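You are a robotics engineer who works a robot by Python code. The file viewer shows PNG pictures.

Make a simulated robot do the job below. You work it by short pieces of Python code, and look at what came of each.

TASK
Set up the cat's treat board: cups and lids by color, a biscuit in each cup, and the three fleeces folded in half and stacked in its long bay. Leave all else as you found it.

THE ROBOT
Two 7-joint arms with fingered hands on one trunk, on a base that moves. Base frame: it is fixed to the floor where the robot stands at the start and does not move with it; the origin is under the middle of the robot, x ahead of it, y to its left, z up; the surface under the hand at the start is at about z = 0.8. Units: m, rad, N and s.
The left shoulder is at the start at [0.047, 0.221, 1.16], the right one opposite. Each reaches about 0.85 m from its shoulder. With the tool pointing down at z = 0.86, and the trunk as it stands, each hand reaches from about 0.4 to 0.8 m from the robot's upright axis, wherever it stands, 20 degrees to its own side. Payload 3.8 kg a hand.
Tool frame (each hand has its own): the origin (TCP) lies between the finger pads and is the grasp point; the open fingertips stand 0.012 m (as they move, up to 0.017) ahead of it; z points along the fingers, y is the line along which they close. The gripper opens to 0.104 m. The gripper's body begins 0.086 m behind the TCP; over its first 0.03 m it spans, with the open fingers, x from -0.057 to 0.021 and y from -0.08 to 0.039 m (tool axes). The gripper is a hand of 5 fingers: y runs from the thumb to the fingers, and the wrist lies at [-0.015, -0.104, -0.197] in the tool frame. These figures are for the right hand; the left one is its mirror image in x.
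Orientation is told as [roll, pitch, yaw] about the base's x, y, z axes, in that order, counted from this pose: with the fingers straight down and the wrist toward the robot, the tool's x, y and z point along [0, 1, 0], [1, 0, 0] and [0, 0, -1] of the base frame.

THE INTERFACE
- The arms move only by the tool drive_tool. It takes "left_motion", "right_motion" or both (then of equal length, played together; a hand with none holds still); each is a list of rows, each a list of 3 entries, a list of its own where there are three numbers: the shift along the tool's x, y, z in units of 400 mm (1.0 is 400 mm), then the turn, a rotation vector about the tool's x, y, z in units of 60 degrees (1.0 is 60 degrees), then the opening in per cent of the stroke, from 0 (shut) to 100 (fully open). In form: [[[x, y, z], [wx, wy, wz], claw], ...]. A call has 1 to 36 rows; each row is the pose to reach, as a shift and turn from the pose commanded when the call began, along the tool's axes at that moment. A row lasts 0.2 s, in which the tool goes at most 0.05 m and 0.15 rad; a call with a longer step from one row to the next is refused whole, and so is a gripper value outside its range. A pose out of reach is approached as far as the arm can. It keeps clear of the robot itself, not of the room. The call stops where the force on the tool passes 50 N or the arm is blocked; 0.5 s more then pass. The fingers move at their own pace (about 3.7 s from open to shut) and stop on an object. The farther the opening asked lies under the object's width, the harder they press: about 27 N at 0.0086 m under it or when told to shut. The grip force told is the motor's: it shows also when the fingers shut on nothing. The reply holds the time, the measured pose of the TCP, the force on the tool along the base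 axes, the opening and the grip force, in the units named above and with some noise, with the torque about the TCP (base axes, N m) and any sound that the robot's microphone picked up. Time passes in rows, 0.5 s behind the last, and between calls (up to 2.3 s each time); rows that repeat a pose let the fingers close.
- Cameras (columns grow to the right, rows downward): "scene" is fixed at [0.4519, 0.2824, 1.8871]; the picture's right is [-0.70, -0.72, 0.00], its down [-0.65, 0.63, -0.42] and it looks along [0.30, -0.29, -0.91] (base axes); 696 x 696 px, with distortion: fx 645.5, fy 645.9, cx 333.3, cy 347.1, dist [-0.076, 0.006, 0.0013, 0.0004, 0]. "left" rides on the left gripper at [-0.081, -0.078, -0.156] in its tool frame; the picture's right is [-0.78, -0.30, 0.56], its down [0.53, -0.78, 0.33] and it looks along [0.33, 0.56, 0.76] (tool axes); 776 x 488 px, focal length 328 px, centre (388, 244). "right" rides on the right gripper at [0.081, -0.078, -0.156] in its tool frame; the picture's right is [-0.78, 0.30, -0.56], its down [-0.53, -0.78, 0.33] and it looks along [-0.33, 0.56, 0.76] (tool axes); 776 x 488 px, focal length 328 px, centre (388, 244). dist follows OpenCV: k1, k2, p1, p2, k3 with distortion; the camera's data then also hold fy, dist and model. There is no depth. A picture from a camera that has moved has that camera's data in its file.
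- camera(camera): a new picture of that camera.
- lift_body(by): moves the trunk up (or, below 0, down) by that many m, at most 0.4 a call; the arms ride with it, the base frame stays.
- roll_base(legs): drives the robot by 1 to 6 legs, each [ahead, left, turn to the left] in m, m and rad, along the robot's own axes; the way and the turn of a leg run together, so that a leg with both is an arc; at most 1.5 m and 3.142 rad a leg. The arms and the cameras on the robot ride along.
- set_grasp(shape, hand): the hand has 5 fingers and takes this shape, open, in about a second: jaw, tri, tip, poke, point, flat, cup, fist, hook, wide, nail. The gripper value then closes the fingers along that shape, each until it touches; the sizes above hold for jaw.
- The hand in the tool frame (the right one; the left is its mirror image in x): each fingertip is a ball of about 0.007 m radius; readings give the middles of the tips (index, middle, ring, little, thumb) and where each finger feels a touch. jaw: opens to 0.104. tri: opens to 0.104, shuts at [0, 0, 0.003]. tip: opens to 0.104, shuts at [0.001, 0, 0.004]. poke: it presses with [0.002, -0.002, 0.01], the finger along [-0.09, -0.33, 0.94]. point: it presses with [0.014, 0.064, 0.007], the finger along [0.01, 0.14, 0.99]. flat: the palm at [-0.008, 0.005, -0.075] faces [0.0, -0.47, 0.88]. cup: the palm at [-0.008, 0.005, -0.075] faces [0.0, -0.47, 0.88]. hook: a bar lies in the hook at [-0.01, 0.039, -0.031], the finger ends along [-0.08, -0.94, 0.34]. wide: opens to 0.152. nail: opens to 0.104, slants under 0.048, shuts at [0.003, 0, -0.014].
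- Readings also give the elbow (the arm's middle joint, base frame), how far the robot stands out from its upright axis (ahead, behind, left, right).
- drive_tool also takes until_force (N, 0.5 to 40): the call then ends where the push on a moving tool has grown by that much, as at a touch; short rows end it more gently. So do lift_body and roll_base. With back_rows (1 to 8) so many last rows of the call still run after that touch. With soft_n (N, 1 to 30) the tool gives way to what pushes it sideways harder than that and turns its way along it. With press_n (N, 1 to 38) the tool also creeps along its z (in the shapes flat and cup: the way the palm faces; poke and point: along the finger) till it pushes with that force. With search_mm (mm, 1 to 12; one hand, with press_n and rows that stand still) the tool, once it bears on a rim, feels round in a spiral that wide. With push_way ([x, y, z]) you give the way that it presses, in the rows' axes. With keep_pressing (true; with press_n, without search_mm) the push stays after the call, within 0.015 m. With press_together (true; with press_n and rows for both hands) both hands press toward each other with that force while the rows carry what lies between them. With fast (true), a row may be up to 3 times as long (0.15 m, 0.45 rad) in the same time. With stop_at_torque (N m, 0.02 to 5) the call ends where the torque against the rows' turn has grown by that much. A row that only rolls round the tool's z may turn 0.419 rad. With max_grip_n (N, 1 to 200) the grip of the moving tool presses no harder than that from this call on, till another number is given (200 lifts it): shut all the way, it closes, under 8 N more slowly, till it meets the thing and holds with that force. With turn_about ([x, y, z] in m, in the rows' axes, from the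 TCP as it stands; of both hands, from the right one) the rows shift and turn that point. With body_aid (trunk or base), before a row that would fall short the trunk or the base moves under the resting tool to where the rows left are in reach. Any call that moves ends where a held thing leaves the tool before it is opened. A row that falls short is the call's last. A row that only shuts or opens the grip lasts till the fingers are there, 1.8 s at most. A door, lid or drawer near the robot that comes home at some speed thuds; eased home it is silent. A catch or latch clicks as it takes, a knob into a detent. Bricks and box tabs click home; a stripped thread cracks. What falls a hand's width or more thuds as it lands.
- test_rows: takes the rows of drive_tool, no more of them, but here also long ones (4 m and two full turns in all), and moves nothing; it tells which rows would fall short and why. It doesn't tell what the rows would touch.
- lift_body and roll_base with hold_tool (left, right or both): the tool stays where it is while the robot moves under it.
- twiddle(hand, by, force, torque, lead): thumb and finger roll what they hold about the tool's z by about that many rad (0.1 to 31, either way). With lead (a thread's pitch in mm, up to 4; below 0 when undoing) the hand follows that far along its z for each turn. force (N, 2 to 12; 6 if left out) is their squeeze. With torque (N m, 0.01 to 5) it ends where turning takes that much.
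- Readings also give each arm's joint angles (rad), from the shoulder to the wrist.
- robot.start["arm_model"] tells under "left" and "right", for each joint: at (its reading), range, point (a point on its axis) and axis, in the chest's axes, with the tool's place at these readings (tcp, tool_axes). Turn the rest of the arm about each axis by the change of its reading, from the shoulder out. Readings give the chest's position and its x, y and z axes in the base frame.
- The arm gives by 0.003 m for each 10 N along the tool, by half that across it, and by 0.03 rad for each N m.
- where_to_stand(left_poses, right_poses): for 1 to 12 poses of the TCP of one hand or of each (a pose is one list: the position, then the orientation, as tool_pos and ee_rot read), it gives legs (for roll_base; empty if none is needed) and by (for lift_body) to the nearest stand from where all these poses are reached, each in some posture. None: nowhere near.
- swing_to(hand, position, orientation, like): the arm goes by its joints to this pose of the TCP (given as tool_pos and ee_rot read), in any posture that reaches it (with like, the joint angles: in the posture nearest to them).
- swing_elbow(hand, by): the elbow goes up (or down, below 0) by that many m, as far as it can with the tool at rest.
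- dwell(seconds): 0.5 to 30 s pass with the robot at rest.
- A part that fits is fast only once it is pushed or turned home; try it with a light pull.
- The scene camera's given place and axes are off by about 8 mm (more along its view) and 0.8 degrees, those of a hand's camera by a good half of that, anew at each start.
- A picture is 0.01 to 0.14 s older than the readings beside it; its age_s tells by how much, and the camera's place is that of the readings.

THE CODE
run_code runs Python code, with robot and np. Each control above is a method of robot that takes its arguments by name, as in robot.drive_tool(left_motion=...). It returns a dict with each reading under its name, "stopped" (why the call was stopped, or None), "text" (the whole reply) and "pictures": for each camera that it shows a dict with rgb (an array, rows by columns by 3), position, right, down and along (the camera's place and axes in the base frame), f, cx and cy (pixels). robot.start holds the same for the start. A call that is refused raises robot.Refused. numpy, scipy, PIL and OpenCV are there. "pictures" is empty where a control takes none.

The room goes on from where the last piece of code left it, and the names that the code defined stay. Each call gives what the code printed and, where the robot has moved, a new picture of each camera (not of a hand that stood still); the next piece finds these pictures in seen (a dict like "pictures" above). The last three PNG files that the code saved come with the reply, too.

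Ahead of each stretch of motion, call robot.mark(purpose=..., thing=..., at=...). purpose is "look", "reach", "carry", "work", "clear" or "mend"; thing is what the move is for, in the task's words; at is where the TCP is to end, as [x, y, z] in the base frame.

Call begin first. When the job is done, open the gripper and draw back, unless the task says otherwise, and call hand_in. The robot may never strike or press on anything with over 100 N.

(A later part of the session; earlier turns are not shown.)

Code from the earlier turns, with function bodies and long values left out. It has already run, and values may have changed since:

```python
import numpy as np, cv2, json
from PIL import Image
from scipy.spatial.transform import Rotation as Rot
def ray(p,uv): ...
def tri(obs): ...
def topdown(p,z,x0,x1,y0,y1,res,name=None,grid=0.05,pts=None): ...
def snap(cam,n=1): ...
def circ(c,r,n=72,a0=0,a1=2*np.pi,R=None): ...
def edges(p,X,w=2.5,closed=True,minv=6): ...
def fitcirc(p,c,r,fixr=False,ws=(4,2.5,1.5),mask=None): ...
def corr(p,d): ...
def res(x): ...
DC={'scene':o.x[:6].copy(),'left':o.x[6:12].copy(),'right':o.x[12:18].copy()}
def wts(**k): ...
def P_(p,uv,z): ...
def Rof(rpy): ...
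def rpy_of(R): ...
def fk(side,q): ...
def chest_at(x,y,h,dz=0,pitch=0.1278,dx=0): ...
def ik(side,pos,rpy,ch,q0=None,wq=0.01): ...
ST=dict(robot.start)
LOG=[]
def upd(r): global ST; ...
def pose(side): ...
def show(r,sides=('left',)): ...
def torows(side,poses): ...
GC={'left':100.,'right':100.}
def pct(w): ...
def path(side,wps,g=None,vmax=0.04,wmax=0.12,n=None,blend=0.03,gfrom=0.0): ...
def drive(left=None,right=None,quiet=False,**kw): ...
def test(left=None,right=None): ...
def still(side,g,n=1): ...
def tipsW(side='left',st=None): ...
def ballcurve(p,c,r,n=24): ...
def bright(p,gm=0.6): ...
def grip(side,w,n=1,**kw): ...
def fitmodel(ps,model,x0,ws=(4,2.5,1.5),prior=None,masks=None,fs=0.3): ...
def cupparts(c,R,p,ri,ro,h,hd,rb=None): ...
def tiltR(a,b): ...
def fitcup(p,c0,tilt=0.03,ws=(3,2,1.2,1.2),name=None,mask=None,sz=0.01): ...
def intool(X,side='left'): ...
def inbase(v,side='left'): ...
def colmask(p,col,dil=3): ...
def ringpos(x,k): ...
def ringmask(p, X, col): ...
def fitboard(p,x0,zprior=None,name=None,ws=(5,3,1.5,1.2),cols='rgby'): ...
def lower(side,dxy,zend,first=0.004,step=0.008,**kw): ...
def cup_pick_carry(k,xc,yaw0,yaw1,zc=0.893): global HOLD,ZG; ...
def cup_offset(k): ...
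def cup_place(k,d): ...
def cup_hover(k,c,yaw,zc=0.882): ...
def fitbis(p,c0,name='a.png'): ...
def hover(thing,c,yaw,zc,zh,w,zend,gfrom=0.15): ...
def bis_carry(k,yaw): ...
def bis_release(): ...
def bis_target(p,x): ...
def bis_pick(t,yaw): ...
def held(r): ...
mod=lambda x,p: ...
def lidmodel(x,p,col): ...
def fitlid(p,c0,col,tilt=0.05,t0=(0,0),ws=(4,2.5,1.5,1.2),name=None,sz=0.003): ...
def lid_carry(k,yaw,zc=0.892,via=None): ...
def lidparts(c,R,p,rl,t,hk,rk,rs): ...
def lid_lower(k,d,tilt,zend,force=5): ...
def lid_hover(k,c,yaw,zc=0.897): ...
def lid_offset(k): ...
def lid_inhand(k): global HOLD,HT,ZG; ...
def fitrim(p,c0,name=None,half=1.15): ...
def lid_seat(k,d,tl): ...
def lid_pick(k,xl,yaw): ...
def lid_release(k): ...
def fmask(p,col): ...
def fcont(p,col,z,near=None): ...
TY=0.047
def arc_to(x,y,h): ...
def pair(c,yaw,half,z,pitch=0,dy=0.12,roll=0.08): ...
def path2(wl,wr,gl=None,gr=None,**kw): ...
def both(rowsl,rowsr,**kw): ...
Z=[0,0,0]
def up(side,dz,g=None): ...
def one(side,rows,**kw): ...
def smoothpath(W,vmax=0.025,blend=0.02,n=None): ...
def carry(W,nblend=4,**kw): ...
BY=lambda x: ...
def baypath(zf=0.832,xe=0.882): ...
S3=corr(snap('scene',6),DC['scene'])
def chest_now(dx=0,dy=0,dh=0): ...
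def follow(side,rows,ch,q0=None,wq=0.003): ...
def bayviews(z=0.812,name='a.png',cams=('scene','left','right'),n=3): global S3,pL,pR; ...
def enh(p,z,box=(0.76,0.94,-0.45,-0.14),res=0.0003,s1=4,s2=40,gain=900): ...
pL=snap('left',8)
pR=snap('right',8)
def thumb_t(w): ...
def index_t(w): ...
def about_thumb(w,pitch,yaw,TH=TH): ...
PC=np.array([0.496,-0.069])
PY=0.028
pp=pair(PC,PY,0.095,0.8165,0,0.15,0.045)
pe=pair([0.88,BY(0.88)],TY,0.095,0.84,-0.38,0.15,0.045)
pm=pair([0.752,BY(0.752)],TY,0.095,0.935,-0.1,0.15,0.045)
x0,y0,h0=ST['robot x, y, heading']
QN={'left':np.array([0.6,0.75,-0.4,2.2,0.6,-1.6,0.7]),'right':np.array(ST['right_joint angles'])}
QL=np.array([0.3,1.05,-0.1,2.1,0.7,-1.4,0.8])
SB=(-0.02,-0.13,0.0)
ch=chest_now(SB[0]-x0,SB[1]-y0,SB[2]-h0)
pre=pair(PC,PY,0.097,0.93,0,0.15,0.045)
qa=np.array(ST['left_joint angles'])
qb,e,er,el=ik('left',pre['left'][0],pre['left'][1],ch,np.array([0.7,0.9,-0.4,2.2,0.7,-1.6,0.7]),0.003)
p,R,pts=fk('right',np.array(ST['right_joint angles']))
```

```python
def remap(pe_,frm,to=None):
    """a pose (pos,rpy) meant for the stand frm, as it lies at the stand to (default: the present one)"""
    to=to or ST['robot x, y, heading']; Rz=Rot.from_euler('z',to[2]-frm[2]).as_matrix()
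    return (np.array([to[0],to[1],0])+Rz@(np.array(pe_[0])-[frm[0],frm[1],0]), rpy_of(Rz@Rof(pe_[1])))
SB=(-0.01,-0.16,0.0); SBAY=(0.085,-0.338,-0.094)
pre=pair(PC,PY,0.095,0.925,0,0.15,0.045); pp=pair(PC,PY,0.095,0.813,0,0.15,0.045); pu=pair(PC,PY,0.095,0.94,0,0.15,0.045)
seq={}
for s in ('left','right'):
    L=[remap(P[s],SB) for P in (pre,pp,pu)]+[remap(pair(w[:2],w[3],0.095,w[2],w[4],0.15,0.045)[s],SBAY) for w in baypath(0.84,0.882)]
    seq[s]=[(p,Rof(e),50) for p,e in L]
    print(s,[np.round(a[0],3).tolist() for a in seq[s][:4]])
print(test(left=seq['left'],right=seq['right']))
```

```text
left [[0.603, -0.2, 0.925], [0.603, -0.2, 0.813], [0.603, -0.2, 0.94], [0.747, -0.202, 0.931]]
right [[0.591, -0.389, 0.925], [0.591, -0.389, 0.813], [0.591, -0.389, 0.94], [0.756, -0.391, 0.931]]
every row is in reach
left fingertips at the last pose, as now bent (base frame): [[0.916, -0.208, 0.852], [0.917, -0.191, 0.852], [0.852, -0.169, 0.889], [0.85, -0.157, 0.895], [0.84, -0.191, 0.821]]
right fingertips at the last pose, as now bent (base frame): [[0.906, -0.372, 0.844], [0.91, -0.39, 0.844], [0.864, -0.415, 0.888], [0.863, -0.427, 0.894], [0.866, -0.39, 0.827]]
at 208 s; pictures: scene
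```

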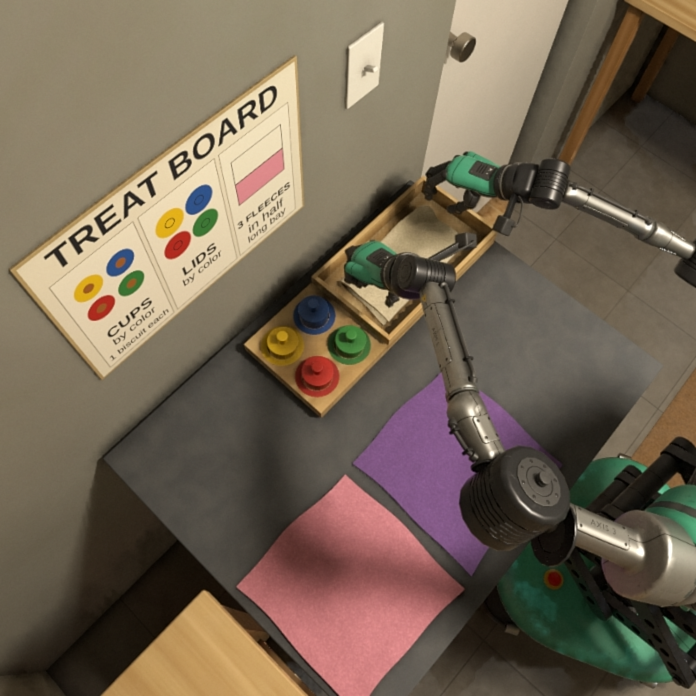

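```python
DY=0.16; RL={'left':0.04,'right':0.04}; HH=0.095
def camgap(L,R_):
    return min(np.linalg.norm((a[0]+a[1]@[-0.081,-0.078,-0.156])-(b[0]+b[1]@[0.081,-0.078,-0.156])) for a,b in zip(L,R_))
pre=pair(PC,PY,HH,0.92,0,DY,0.04)
L,R_=path2([remap(pre['left'],SB)],[remap(pre['right'],SB)],gl=pct(0.047),gr=pct(0.047),vmax=0.04)
print(len(L),camgap(L,R_))
robot.mark(purpose='reach',thing='purple fleece',at=[float(PC[0]),float(PC[1]),0.8165])
r=drive(left=L,right=R_)
r=upd(robot.roll_base(legs=[arc_to(*SB)])); show(r,('left','right')); print(r['robot x, y, heading'])
def fleeceviews(x0,x1,y0,y1,z=0.8014,name='a.png',cams=('scene','left','right'),pts=None,res=0.0005):
    global pL,pR,S3
    pL=snap('left',3); pR=snap('right',3); S3=corr(snap('scene',6),DC['scene'])
    P={'scene':(S3,0),'left':(pL,-0.003),'right':(pR,0)}
    ims=[topdown(bright(P[c][0],0.7),z+P[c][1],x0,x1,y0,y1,res,grid=0.025,pts=[pose('left')[0],pose('right')[0]]+(pts or [])) for c in cams]
    Image.fromarray(np.concatenate(ims,1)).save(name)
snap('left',1)
fleeceviews(0.35,0.67,-0.225,0.085)
```

```text
9 0.06736805918947666
t 210.6 stopped: None
  left pos [0.603, -0.201, 0.9196] rot [-0.04, -0.002, -0.222] F [0.3, -0.2, -0.3] w 0.0465 gf 0.0 elbow [0.3329, 0.105, 1.1581]
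  right pos [0.5915, -0.3894, 0.9198] rot [0.037, -0.002, 0.093] F [-0.1, -0.3, 0.6] w 0.0465 gf 0.1 elbow [0.3888, -0.6801, 0.9189]
  # left joints allow a turn about the tool's z of: [2.967, -1.745]
  # right joints allow a turn about the tool's z of: [2.443, -3.665]
t 212.8 stopped: None
  left pos [0.4932, 0.024, 0.9185] rot [-0.04, 0.002, -0.124] F [0.4, 0.0, -0.7] w 0.0465 gf 0.1 elbow [0.1831, 0.3098, 1.1499]
  right pos [0.4992, -0.1651, 0.9176] rot [0.036, 0.002, 0.194] F [-0.3, -0.1, 0.5] w 0.0465 gf 0.1 elbow [0.33, -0.465, 0.922]
[-0.0111, -0.1627, 0.004]
at 213 s; pictures: scene, right, left, a.png
```

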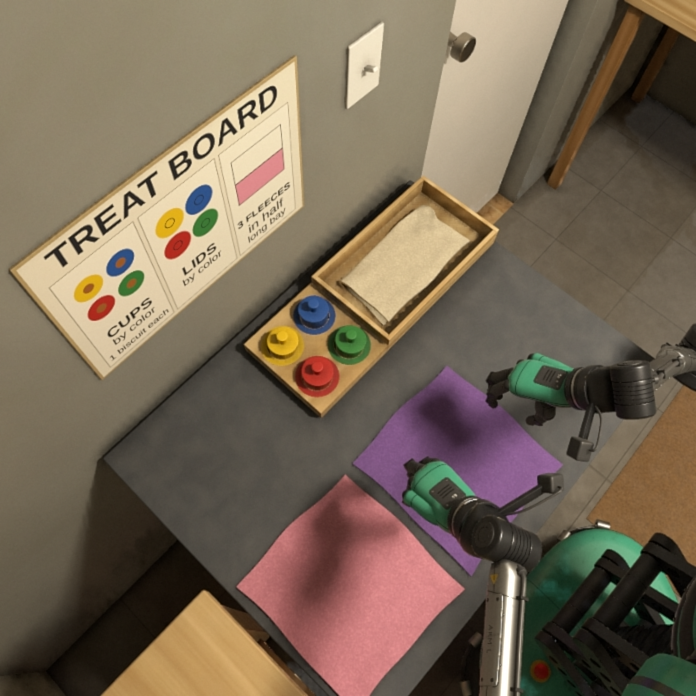

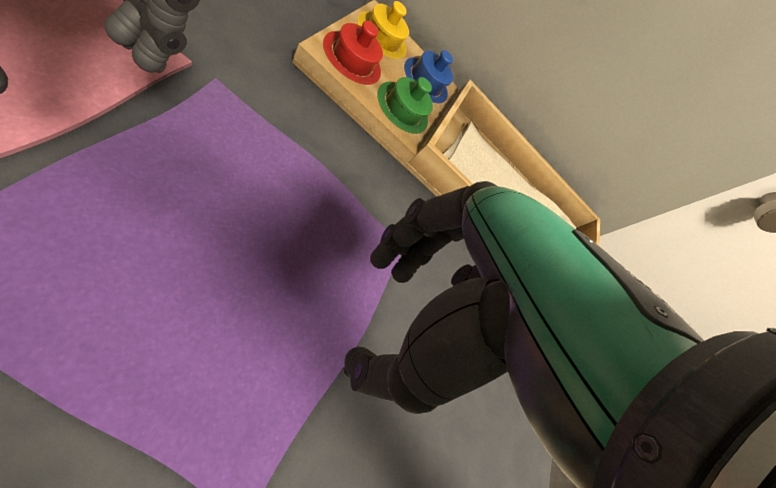

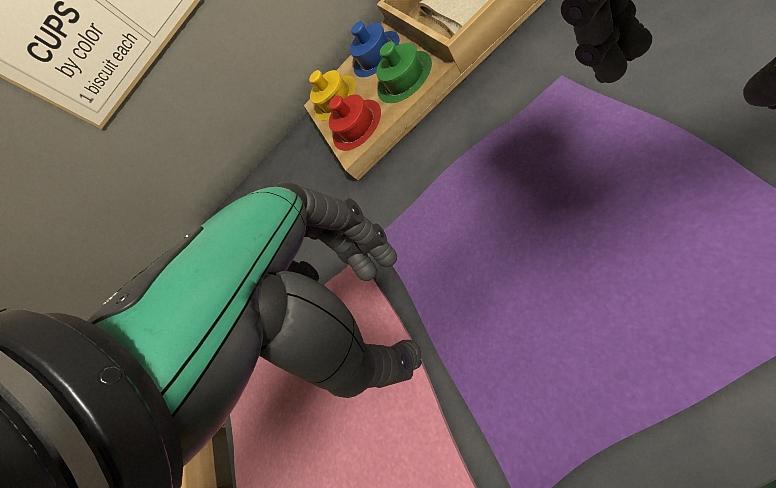

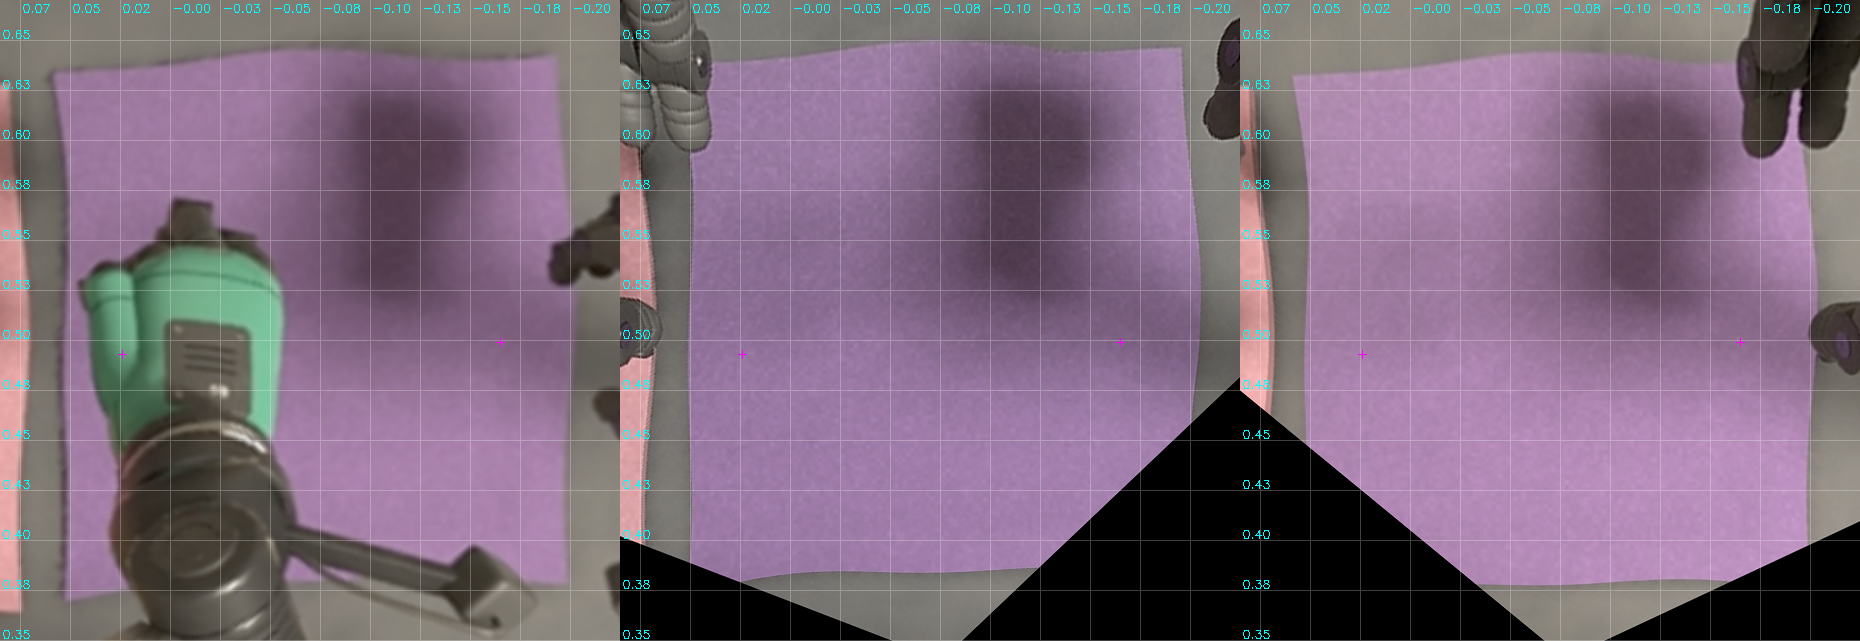

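```python
topdown(bright(S3,0.8),0.815,0.73,0.96,-0.48,-0.11,0.0004,name='b.png',grid=0.025)
PC=np.array([0.4955,-0.073])
pp=pair(PC,PY,HH,0.8165,0,DY,0.04)
L,R_=path2([pp['left']],[pp['right']],vmax=0.03)
print(len(L),camgap(L,R_)); 
r=drive(left=L,right=R_)
r=both([[Z,Z,GC['left']]]*5,[[Z,Z,GC['right']]]*5,press_n=8)
print(tipsW('left')[[0,1,4]],tipsW('right')[[0,1,4]])
```

```text
6 0.06579146070021691
t 215.1 stopped: None
  left pos [0.4915, 0.0223, 0.8181] rot [-0.04, 0.004, -0.132] F [0.4, -0.1, -0.2] w 0.0465 gf 0.0 elbow [0.2069, 0.3062, 1.1299]
  right pos [0.497, -0.1677, 0.819] rot [0.04, 0.0, 0.187] F [-0.1, -0.4, 0.6] w 0.0465 gf 0.0 elbow [0.2919, -0.4891, 0.8771]
  # left joints allow a turn about the tool's z of: [2.967, -1.92]
  # right joints allow a turn about the tool's z of: [0.524, -3.84]
t 216.6 stopped: None
  left pos [0.4918, 0.0222, 0.8124] rot [-0.037, -0.005, -0.133] F [-1.0, 2.1, 8.9] w 0.0465 gf 0.1 elbow [0.2101, 0.3052, 1.128]
  right pos [0.4967, -0.167, 0.8125] rot [0.042, -0.003, 0.189] F [1.3, -1.5, 9.2] w 0.0465 gf 0.0 elbow [0.2898, -0.49, 0.8742]
  # left_mean force: [-0.11, 0.82, 5.08]
  # right_mean force: [0.5, -0.51, 4.61]
  # left joints allow a turn about the tool's z of: [0.524, -1.92]
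  # right joints allow a turn about the tool's z of: [0.524, -3.84]
[[0.52   0.0092 0.8088]
 [0.5225 0.0271 0.8088]
 [0.46   0.0261 0.8087]] [[ 0.5265 -0.1527  0.8091]
 [ 0.5287 -0.1692  0.8081]
 [ 0.4664 -0.1726  0.8095]]
at 217 s; pictures: scene, right, left, b.png
```

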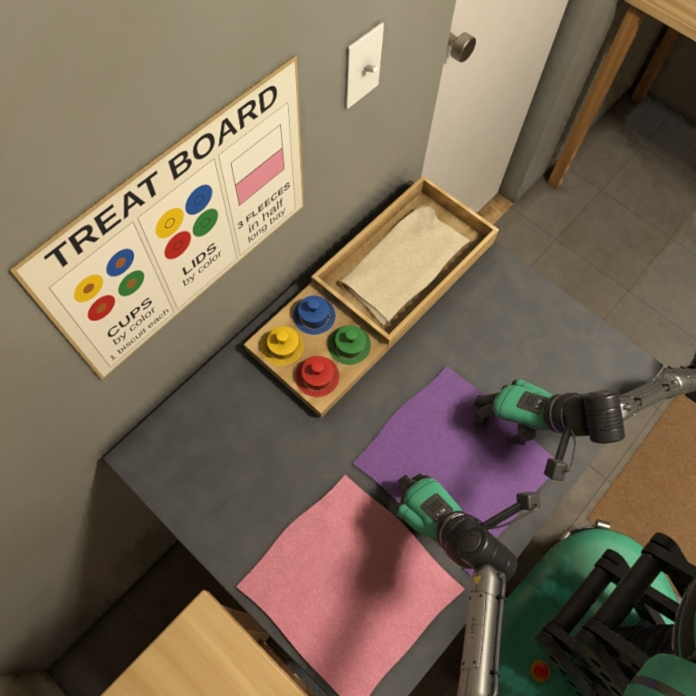

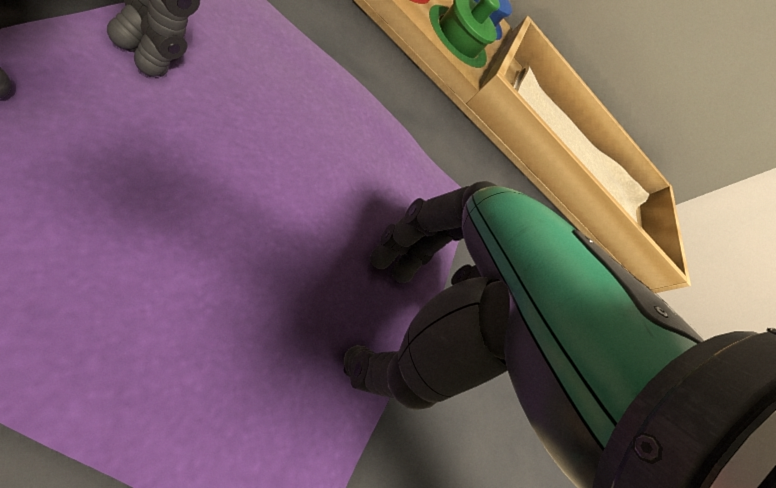

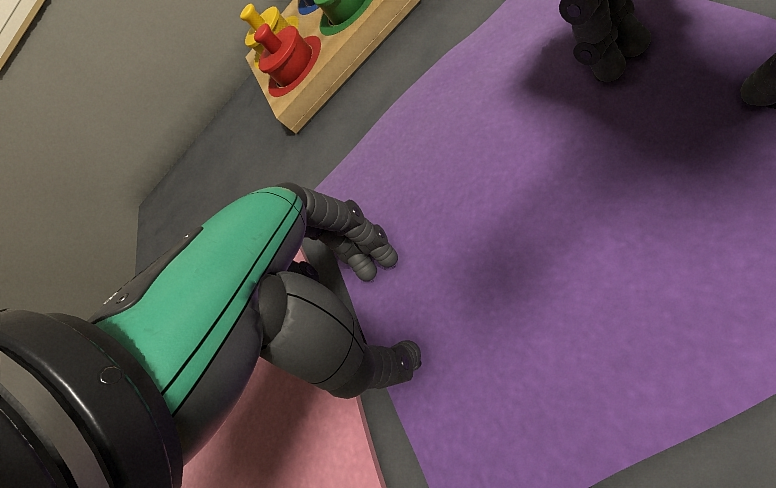

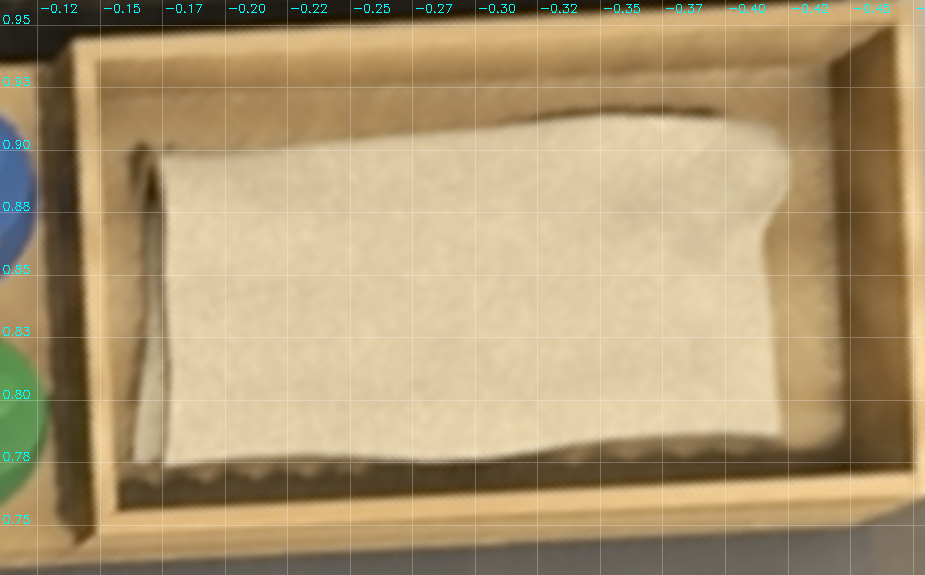

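```python
r=both([[Z,Z,0]],[[Z,Z,0]],press_n=8)
print(tipsW('left')[[0,1,4]],tipsW('right')[[0,1,4]])
snap('left',1)
fleeceviews(0.35,0.67,-0.225,0.085)
```

```text
t 219.1 stopped: None
  left pos [0.4926, 0.0214, 0.8104] rot [-0.037, -0.007, -0.134] F [1.8, 0.9, 9.6] w 0.0035 gf 27.1 elbow [0.2111, 0.3051, 1.1281]
  right pos [0.4959, -0.1668, 0.8109] rot [0.044, -0.002, 0.189] F [-1.1, 1.6, 5.5] w 0.0119 gf 27.1 elbow [0.289, -0.4901, 0.8741]
  # left joints allow a turn about the tool's z of: [0.524, -1.92]
  # right joints allow a turn about the tool's z of: [0.524, -3.84]
[[0.4906 0.0134 0.8083]
 [0.503  0.0285 0.8082]
 [0.488  0.0219 0.8116]] [[ 0.4955 -0.1587  0.8081]
 [ 0.5048 -0.1742  0.8134]
 [ 0.4851 -0.1682  0.811 ]]
at 219 s; pictures: scene, right, left, a.png
```

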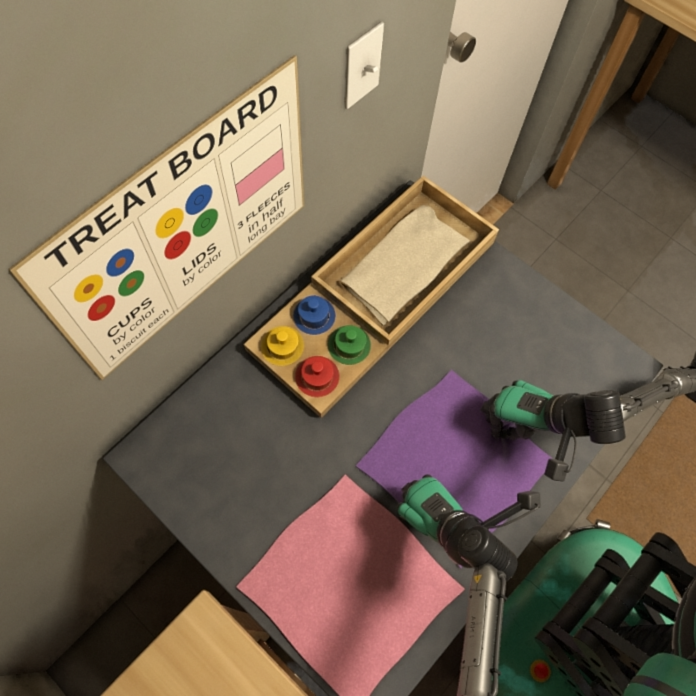

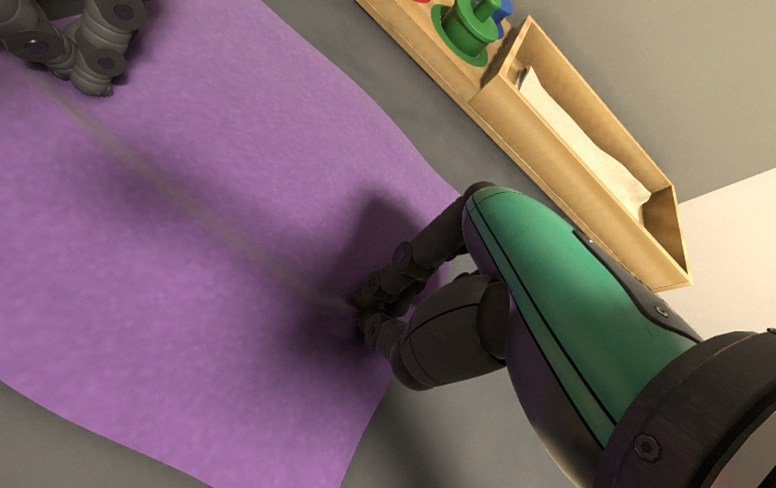

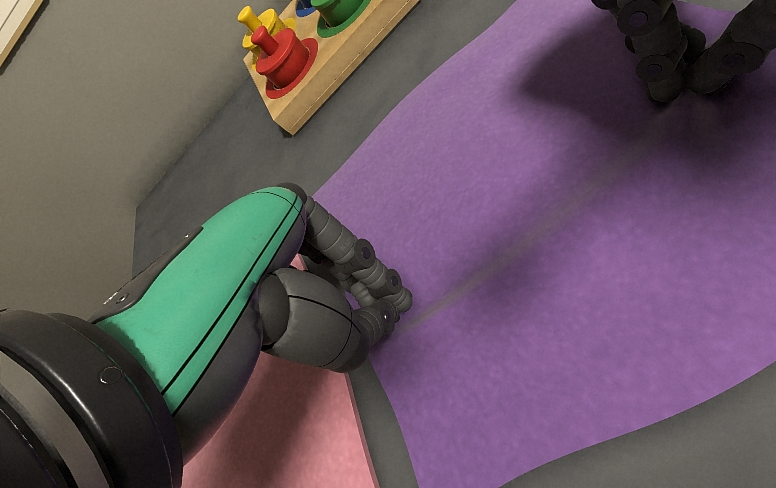

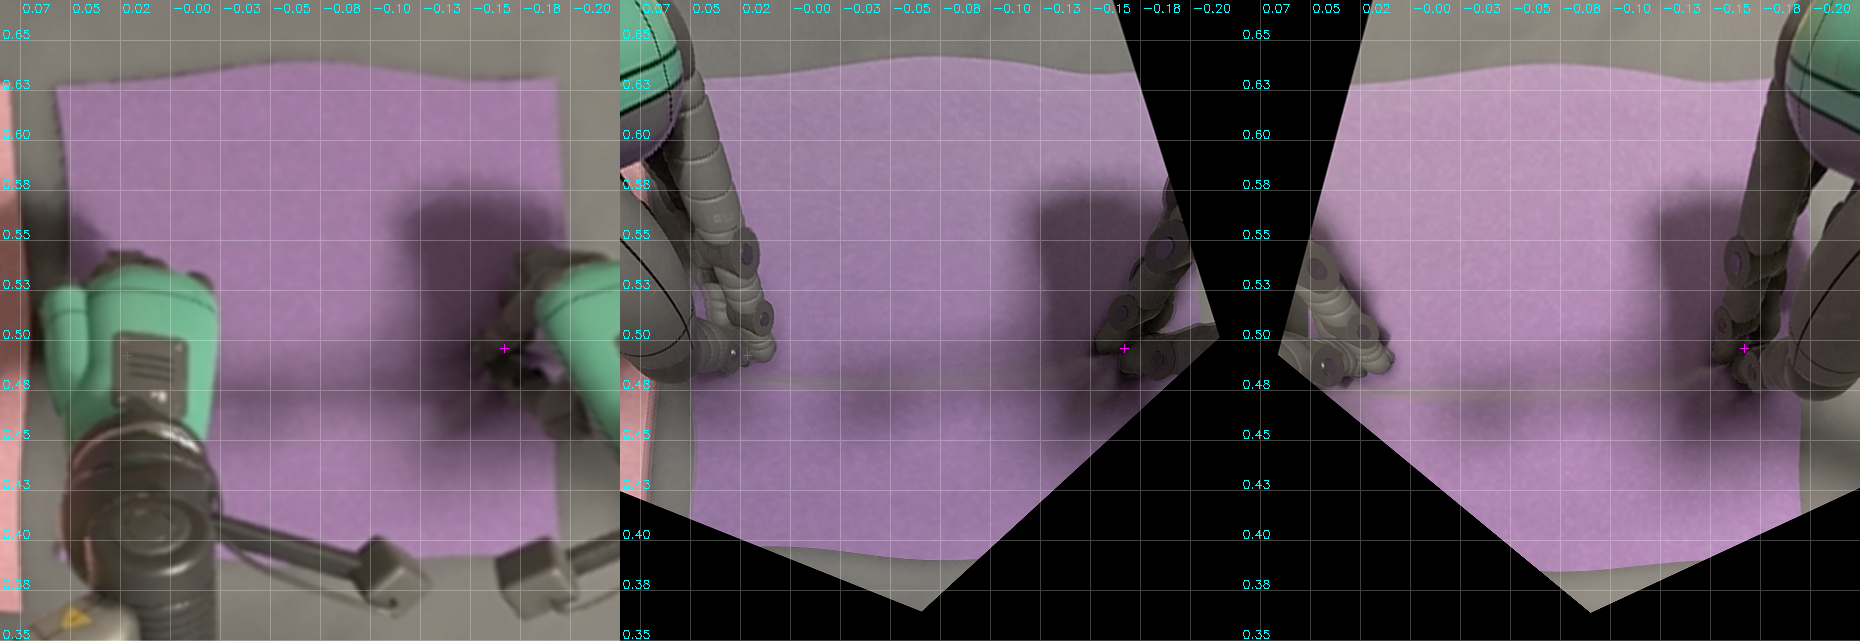

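```python
a=[]
for p,box in ((pL,(330,230,490,390)),(pR,(10,0,170,160)),(pR,(290,230,450,390)),(pL,(610,0,770,160))):
    im=Image.fromarray(bright(p,0.5)['rgb']).crop(box).resize((720,720),Image.LANCZOS); a.append(np.array(im))
Image.fromarray(np.concatenate([np.concatenate(a[:2],1),np.concatenate(a[2:],1)],0)).save('z.png')
print(ST['text'])
```

```text
t: 219.1
left_tool_pos: [0.4926, 0.0214, 0.8104]
left_ee_rot: [-0.037, -0.007, -0.134]
left_force: [1.8, 0.9, 9.6]
left_moment: [0.06, -0.07, -0.02]
left_gripper_width: 0.0035
left_finger_force: 27.1
left_shape: tri
left_fingertips: [[-0.0081, -0.0009, 0.0024], [0.0085, 0.0093, 0.002], [0.0248, -0.0059, -0.0648], [0.037, -0.007, -0.0697], [-0.0002, -0.0046, -0.0012]]
left_joint angles: [-0.635, 2.077, 0.709, 2.258, 0.993, -0.834, 1.281]
left_elbow: [0.2111, 0.3051, 1.1281]
right_tool_pos: [0.4959, -0.1668, 0.8109]
right_ee_rot: [0.044, -0.002, 0.189]
right_force: [-1.1, 1.6, 5.5]
right_moment: [0.08, 0.07, 0.01]
right_gripper_width: 0.0119
right_finger_force: 27.1
right_shape: tri
right_fingertips: [[0.0079, 0.0011, 0.0032], [-0.0088, 0.0074, -0.0029], [-0.0254, -0.0068, -0.0606], [-0.0365, -0.0077, -0.0659], [0.0007, -0.0109, -0.0001]]
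right_joint angles: [1.087, 0.456, -0.96, 2.073, 0.492, -1.655, 0.956]
right_elbow: [0.289, -0.4901, 0.8741]
left joints allow a turn about the tool's z of: [0.524, -1.92]
right joints allow a turn about the tool's z of: [0.524, -3.84]
trunk travel left (down, up): [-0.137, 0.319]
robot x, y, heading: [-0.0109, -0.1629, 0.004]
stands out: [0.56, 0.38, 0.54, 0.39]
chest position: [0.0359, -0.1639, 1.0573]
chest axes: [[0.9652, 0.0067, -0.2616], [-0.0068, 1.0, 0.0004], [0.2616, 0.0014, 0.9652]]
at 219 s; pictures: z.png
```

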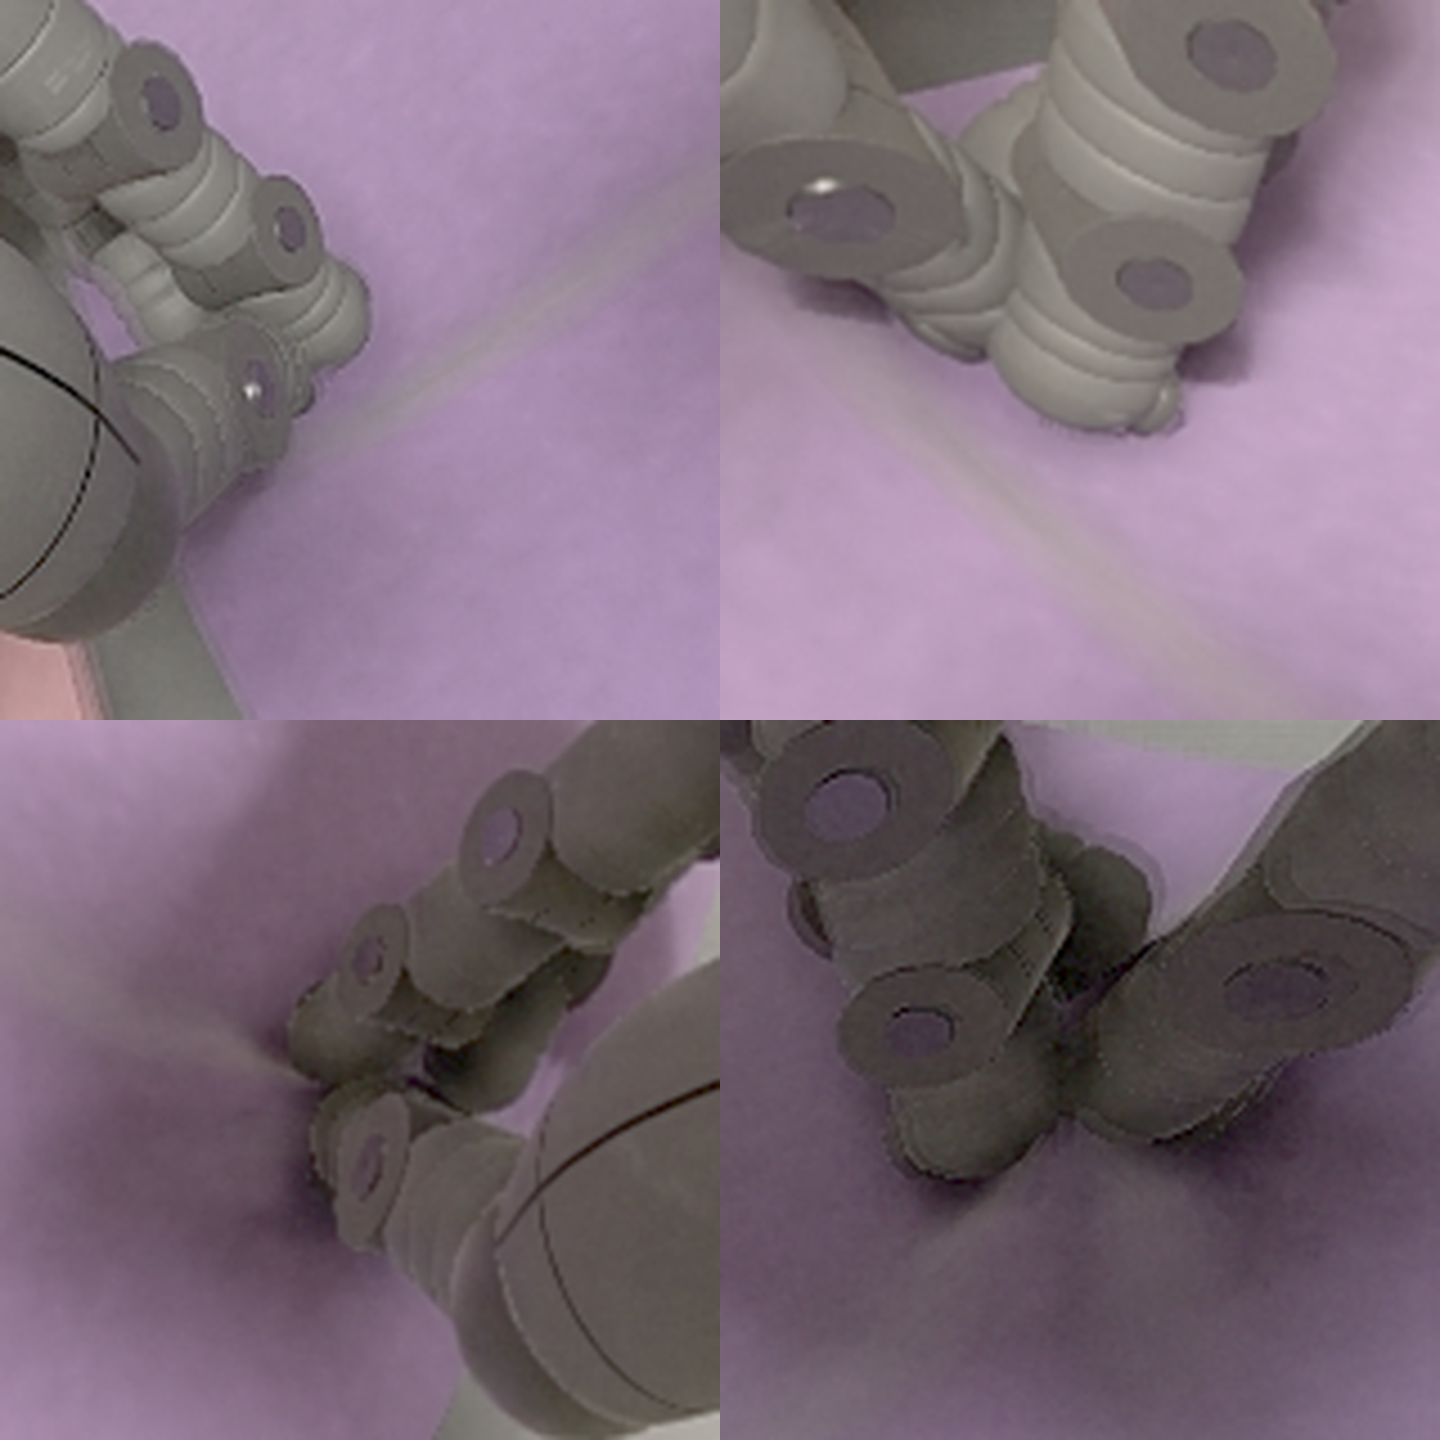

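```python
robot.mark(purpose='carry',thing='purple fleece, lifted by its middle line so it folds in half',at=[0.88,float(BY(0.88)),0.84])
pl,Rl=pose('left'); pr,Rr=pose('right')
dz=[0.004,0.012,0.024,0.038,0.047,0.05]
r=drive(left=[(pl+[0,0,d],Rl,0) for d in dz],right=[(pr+[0,0,d],Rr,0) for d in dz])
snap('left',1)
fleeceviews(0.35,0.67,-0.225,0.085)
```

```text
t 220.7 stopped: stopped in row 5 (left hand): the held thing left the tool; the commanded pose is now the measured one
  left pos [0.4918, 0.0223, 0.8432] rot [-0.038, 0.0, -0.133] F [0.5, 0.1, -0.7] w 0.0 gf 27.3 elbow [0.199, 0.3071, 1.1371]
  right pos [0.496, -0.1668, 0.8469] rot [0.042, 0.0, 0.188] F [-0.3, -0.5, 0.4] w 0.001 gf 26.8 elbow [0.3019, -0.4821, 0.8849]
  # left joints allow a turn about the tool's z of: [3.142, -1.92]
  # right joints allow a turn about the tool's z of: [1.92, -3.84]
  # stopped in row 5 (left hand): the held thing left the tool; the commanded pose is now the measured one
at 221 s; pictures: scene, right, left, a.png
```

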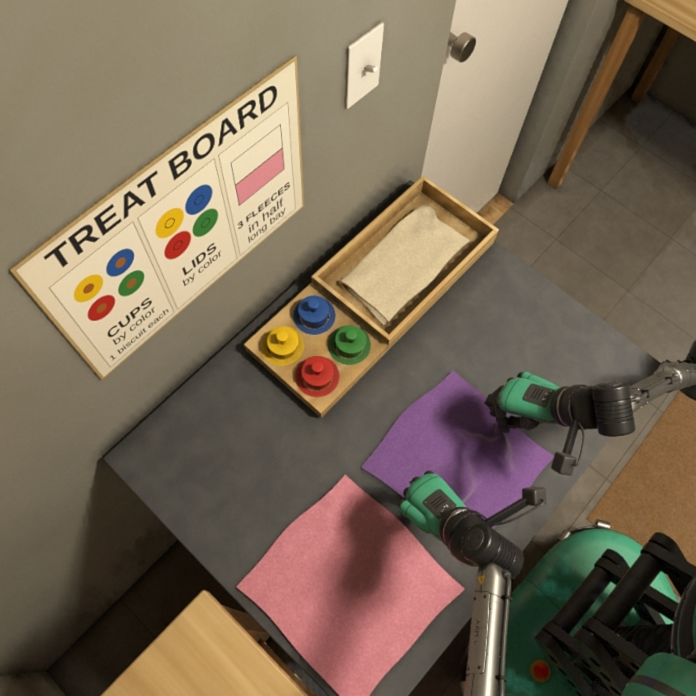

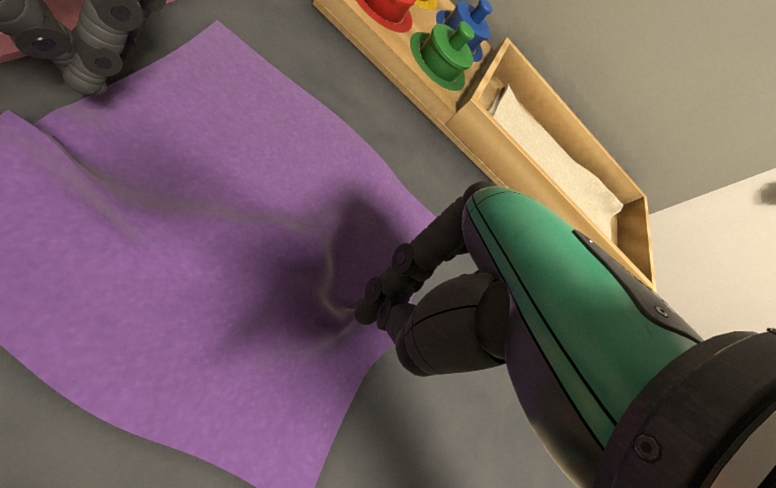

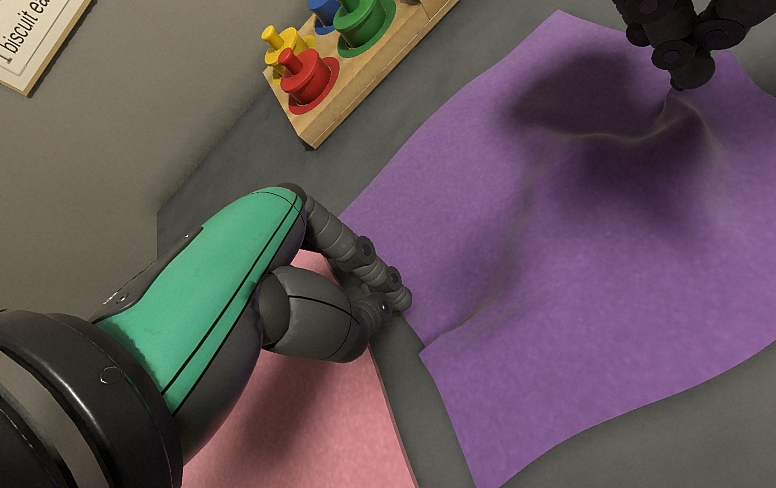

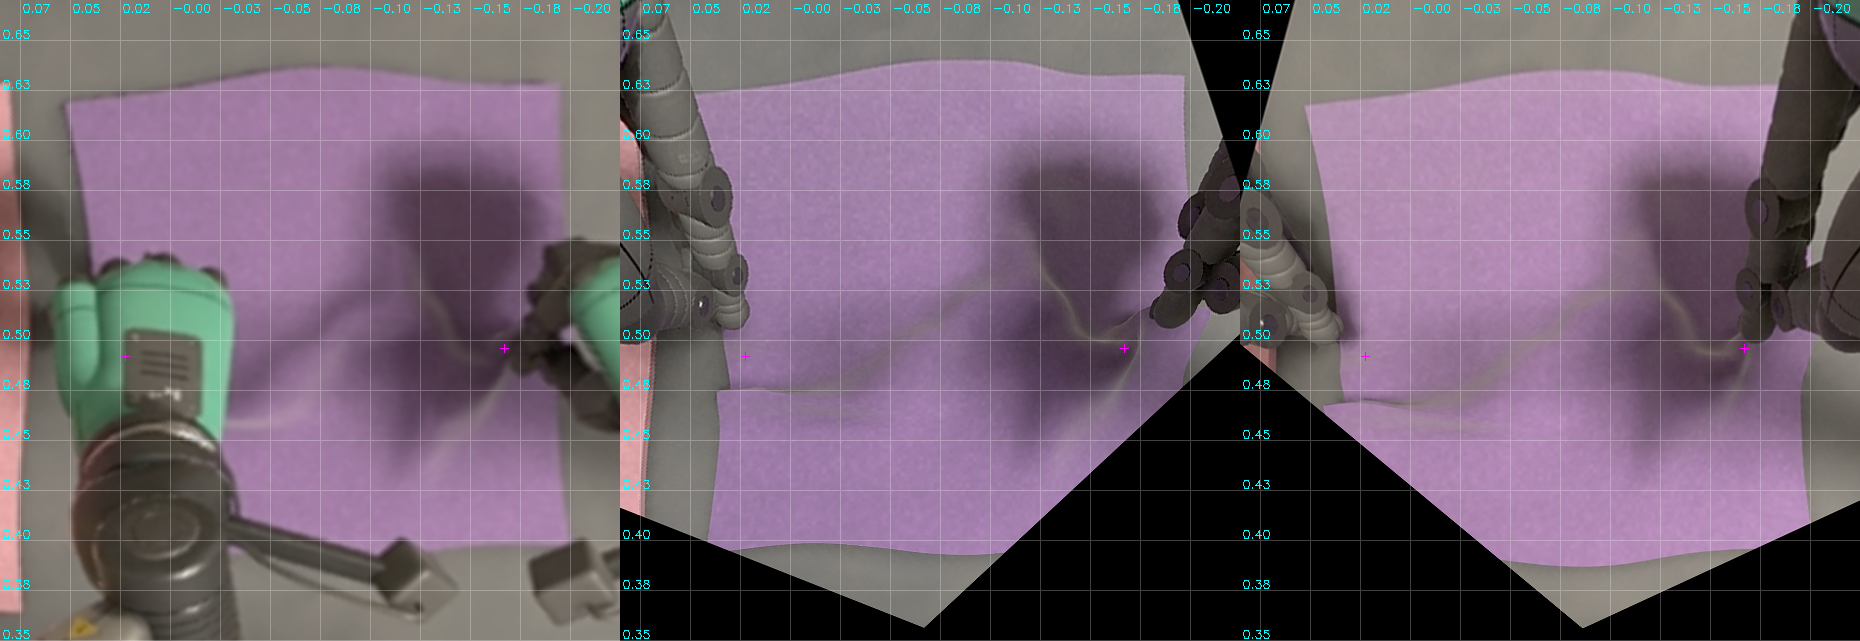

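```python
a=[]
for p,box in ((pL,(340,250,540,450)),(pR,(0,30,200,230)),(pR,(260,220,460,420)),(pL,(576,0,776,200))):
    im=Image.fromarray(bright(p,0.5)['rgb']).crop(box).resize((720,720),Image.LANCZOS); a.append(np.array(im))
Image.fromarray(np.concatenate([np.concatenate(a[:2],1),np.concatenate(a[2:],1)],0)).save('z.png')
print(ST['text'])
for l in LOG:
    if 'left_fingertips' in l and 160<l['t']<180: print(l['t'],'L',l['left_gripper_width'],l['left_force'],[l['left_fingertips'][i] for i in (0,1,4)],'\n      R',l['right_gripper_width'],l['right_force'],[l['right_fingertips'][i] for i in (0,1,4)], [x for x in l['text'].split('\n') if 'touch' in x])
```

```text
t: 220.7
left_tool_pos: [0.4918, 0.0223, 0.8432]
left_ee_rot: [-0.038, 0.0, -0.133]
left_force: [0.5, 0.1, -0.7]
left_moment: [-0.02, 0.01, -0.02]
left_gripper_width: 0.0
left_finger_force: 27.3
left_shape: tri
left_fingertips: [[-0.0096, -0.0015, 0.0034], [0.0057, 0.0059, 0.0034], [0.0256, -0.004, -0.0657], [0.0373, -0.0063, -0.0713], [-0.0002, 0.001, -0.0013]]
left_joint angles: [-0.543, 2.058, 0.726, 2.271, 1.127, -0.878, 1.196]
left_elbow: [0.199, 0.3071, 1.1371]
right_tool_pos: [0.496, -0.1668, 0.8469]
right_ee_rot: [0.042, 0.0, 0.188]
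right_force: [-0.3, -0.5, 0.4]
right_moment: [0.06, 0.0, 0.02]
right_gripper_width: 0.001
right_finger_force: 26.8
right_shape: tri
right_fingertips: [[0.0072, -0.0062, 0.0011], [-0.0095, 0.0073, 0.0002], [-0.0248, -0.0039, -0.0658], [-0.037, -0.0052, -0.0697], [-0.0013, 0.0032, -0.0038]]
right_joint angles: [1.147, 0.424, -0.911, 2.084, 0.546, -1.742, 0.944]
right_elbow: [0.3019, -0.4821, 0.8849]
left joints allow a turn about the tool's z of: [3.142, -1.92]
right joints allow a turn about the tool's z of: [1.92, -3.84]
trunk travel left (down, up): [-0.137, 0.319]
robot x, y, heading: [-0.0109, -0.1629, 0.004]
stands out: [0.56, 0.38, 0.55, 0.38]
chest position: [0.0371, -0.1635, 1.0573]
chest axes: [[0.9648, 0.0065, -0.2629], [-0.0068, 1.0, -0.0001], [0.2629, 0.0019, 0.9648]]
stopped in row 5 (left hand): the held thing left the tool; the commanded pose is now the measured one
161.4 L 0.0451 [0.4, 0.0, -1.0] [[-0.0092, 0.0297, 0.0039], [0.0081, 0.0299, 0.0035], [0.0004, -0.0313, 0.0027]] 
      R 0.0455 [0.1, -0.3, 0.6] [[0.0093, 0.0294, 0.0044], [-0.0082, 0.0296, 0.0039], [-0.0006, -0.0311, 0.0031]] []
162.7 L 0.0451 [0.2, 0.3, -0.3] [[-0.0092, 0.0297, 0.0039], [0.0081, 0.0299, 0.0035], [0.0004, -0.0313, 0.0027]] 
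      R 0.0455 [-0.1, -0.3, 0.7] [[0.0093, 0.0294, 0.0044], [-0.009, 0.0302, 0.004], [-0.0006, -0.0311, 0.0031]] []
164.1 L 0.0465 [0.2, -0.7, 4.0] [[-0.0078, 0.0302, 0.0033], [0.0084, 0.0303, 0.004], [0.0004, -0.0313, 0.0027]] 
      R 0.0455 [0.5, -0.9, 4.8] [[0.0093, 0.0294, 0.0044], [-0.0093, 0.0303, 0.0034], [-0.0006, -0.0311, 0.0031]] []
167.3 L 0.0042 [-0.4, -0.2, 2.2] [[-0.0069, -0.0042, 0.0018], [0.0101, 0.0169, 0.0019], [0.0023, 0.0032, -0.0024]] 
      R 0.0003 [0.1, -0.2, 0.7] [[0.0069, -0.003, 0.002], [-0.0096, 0.0141, 0.002], [-0.0028, 0.0091, -0.0018]] []
168.8 L 0.0038 [-0.2, -0.2, -0.8] [[-0.0069, -0.0042, 0.0018], [0.0101, 0.0169, 0.0019], [0.0023, 0.0032, -0.0024]] 
      R 0.0024 [-0.1, -0.3, 0.2] [[0.009, -0.0008, 0.0007], [-0.0101, 0.0195, 0.0023], [-0.0014, 0.0069, 0.0003]] []
171.4 L 0.0038 [-0.1, -0.2, -0.8] [[-0.0069, -0.0042, 0.0018], [0.0101, 0.0169, 0.0019], [0.0023, 0.0032, -0.0024]] 
      R 0.0479 [-0.1, 0.0, 0.5] [[0.0089, 0.0309, 0.0034], [-0.0092, 0.032, 0.0044], [-0.0003, -0.0321, 0.0029]] []
172.8 L 0.0038 [-0.2, -0.3, -0.8] [[-0.0069, -0.0042, 0.0018], [0.0101, 0.0169, 0.0019], [0.0023, 0.0032, -0.0024]] 
      R 0.0483 [0.7, 0.0, 8.1] [[0.0089, 0.0309, 0.0034], [-0.0087, 0.0315, 0.0041], [-0.0003, -0.0321, 0.0029]] []
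175.0 L 0.0038 [-0.3, -0.3, -0.8] [[-0.0069, -0.0042, 0.0018], [0.0101, 0.0169, 0.0019], [0.0023, 0.0032, -0.0024]] 
      R 0.0147 [0.8, 0.0, 8.3] [[0.013, 0.0044, 0.0028], [-0.0094, 0.0121, 0.0004], [0.0043, -0.0104, -0.0003]] []
178.7 L 0.0038 [-0.2, 0.2, -1.0] [[-0.0069, -0.0042, 0.0018], [0.0101, 0.0169, 0.0019], [0.0023, 0.0032, -0.0024]] 
      R 0.0 [-0.3, -0.4, 0.4] [[0.01, 0.0018, 0.0046], [-0.0077, 0.0058, 0.0021], [0.0016, -0.0099, 0.0021]] []
at 221 s; pictures: z.png
```

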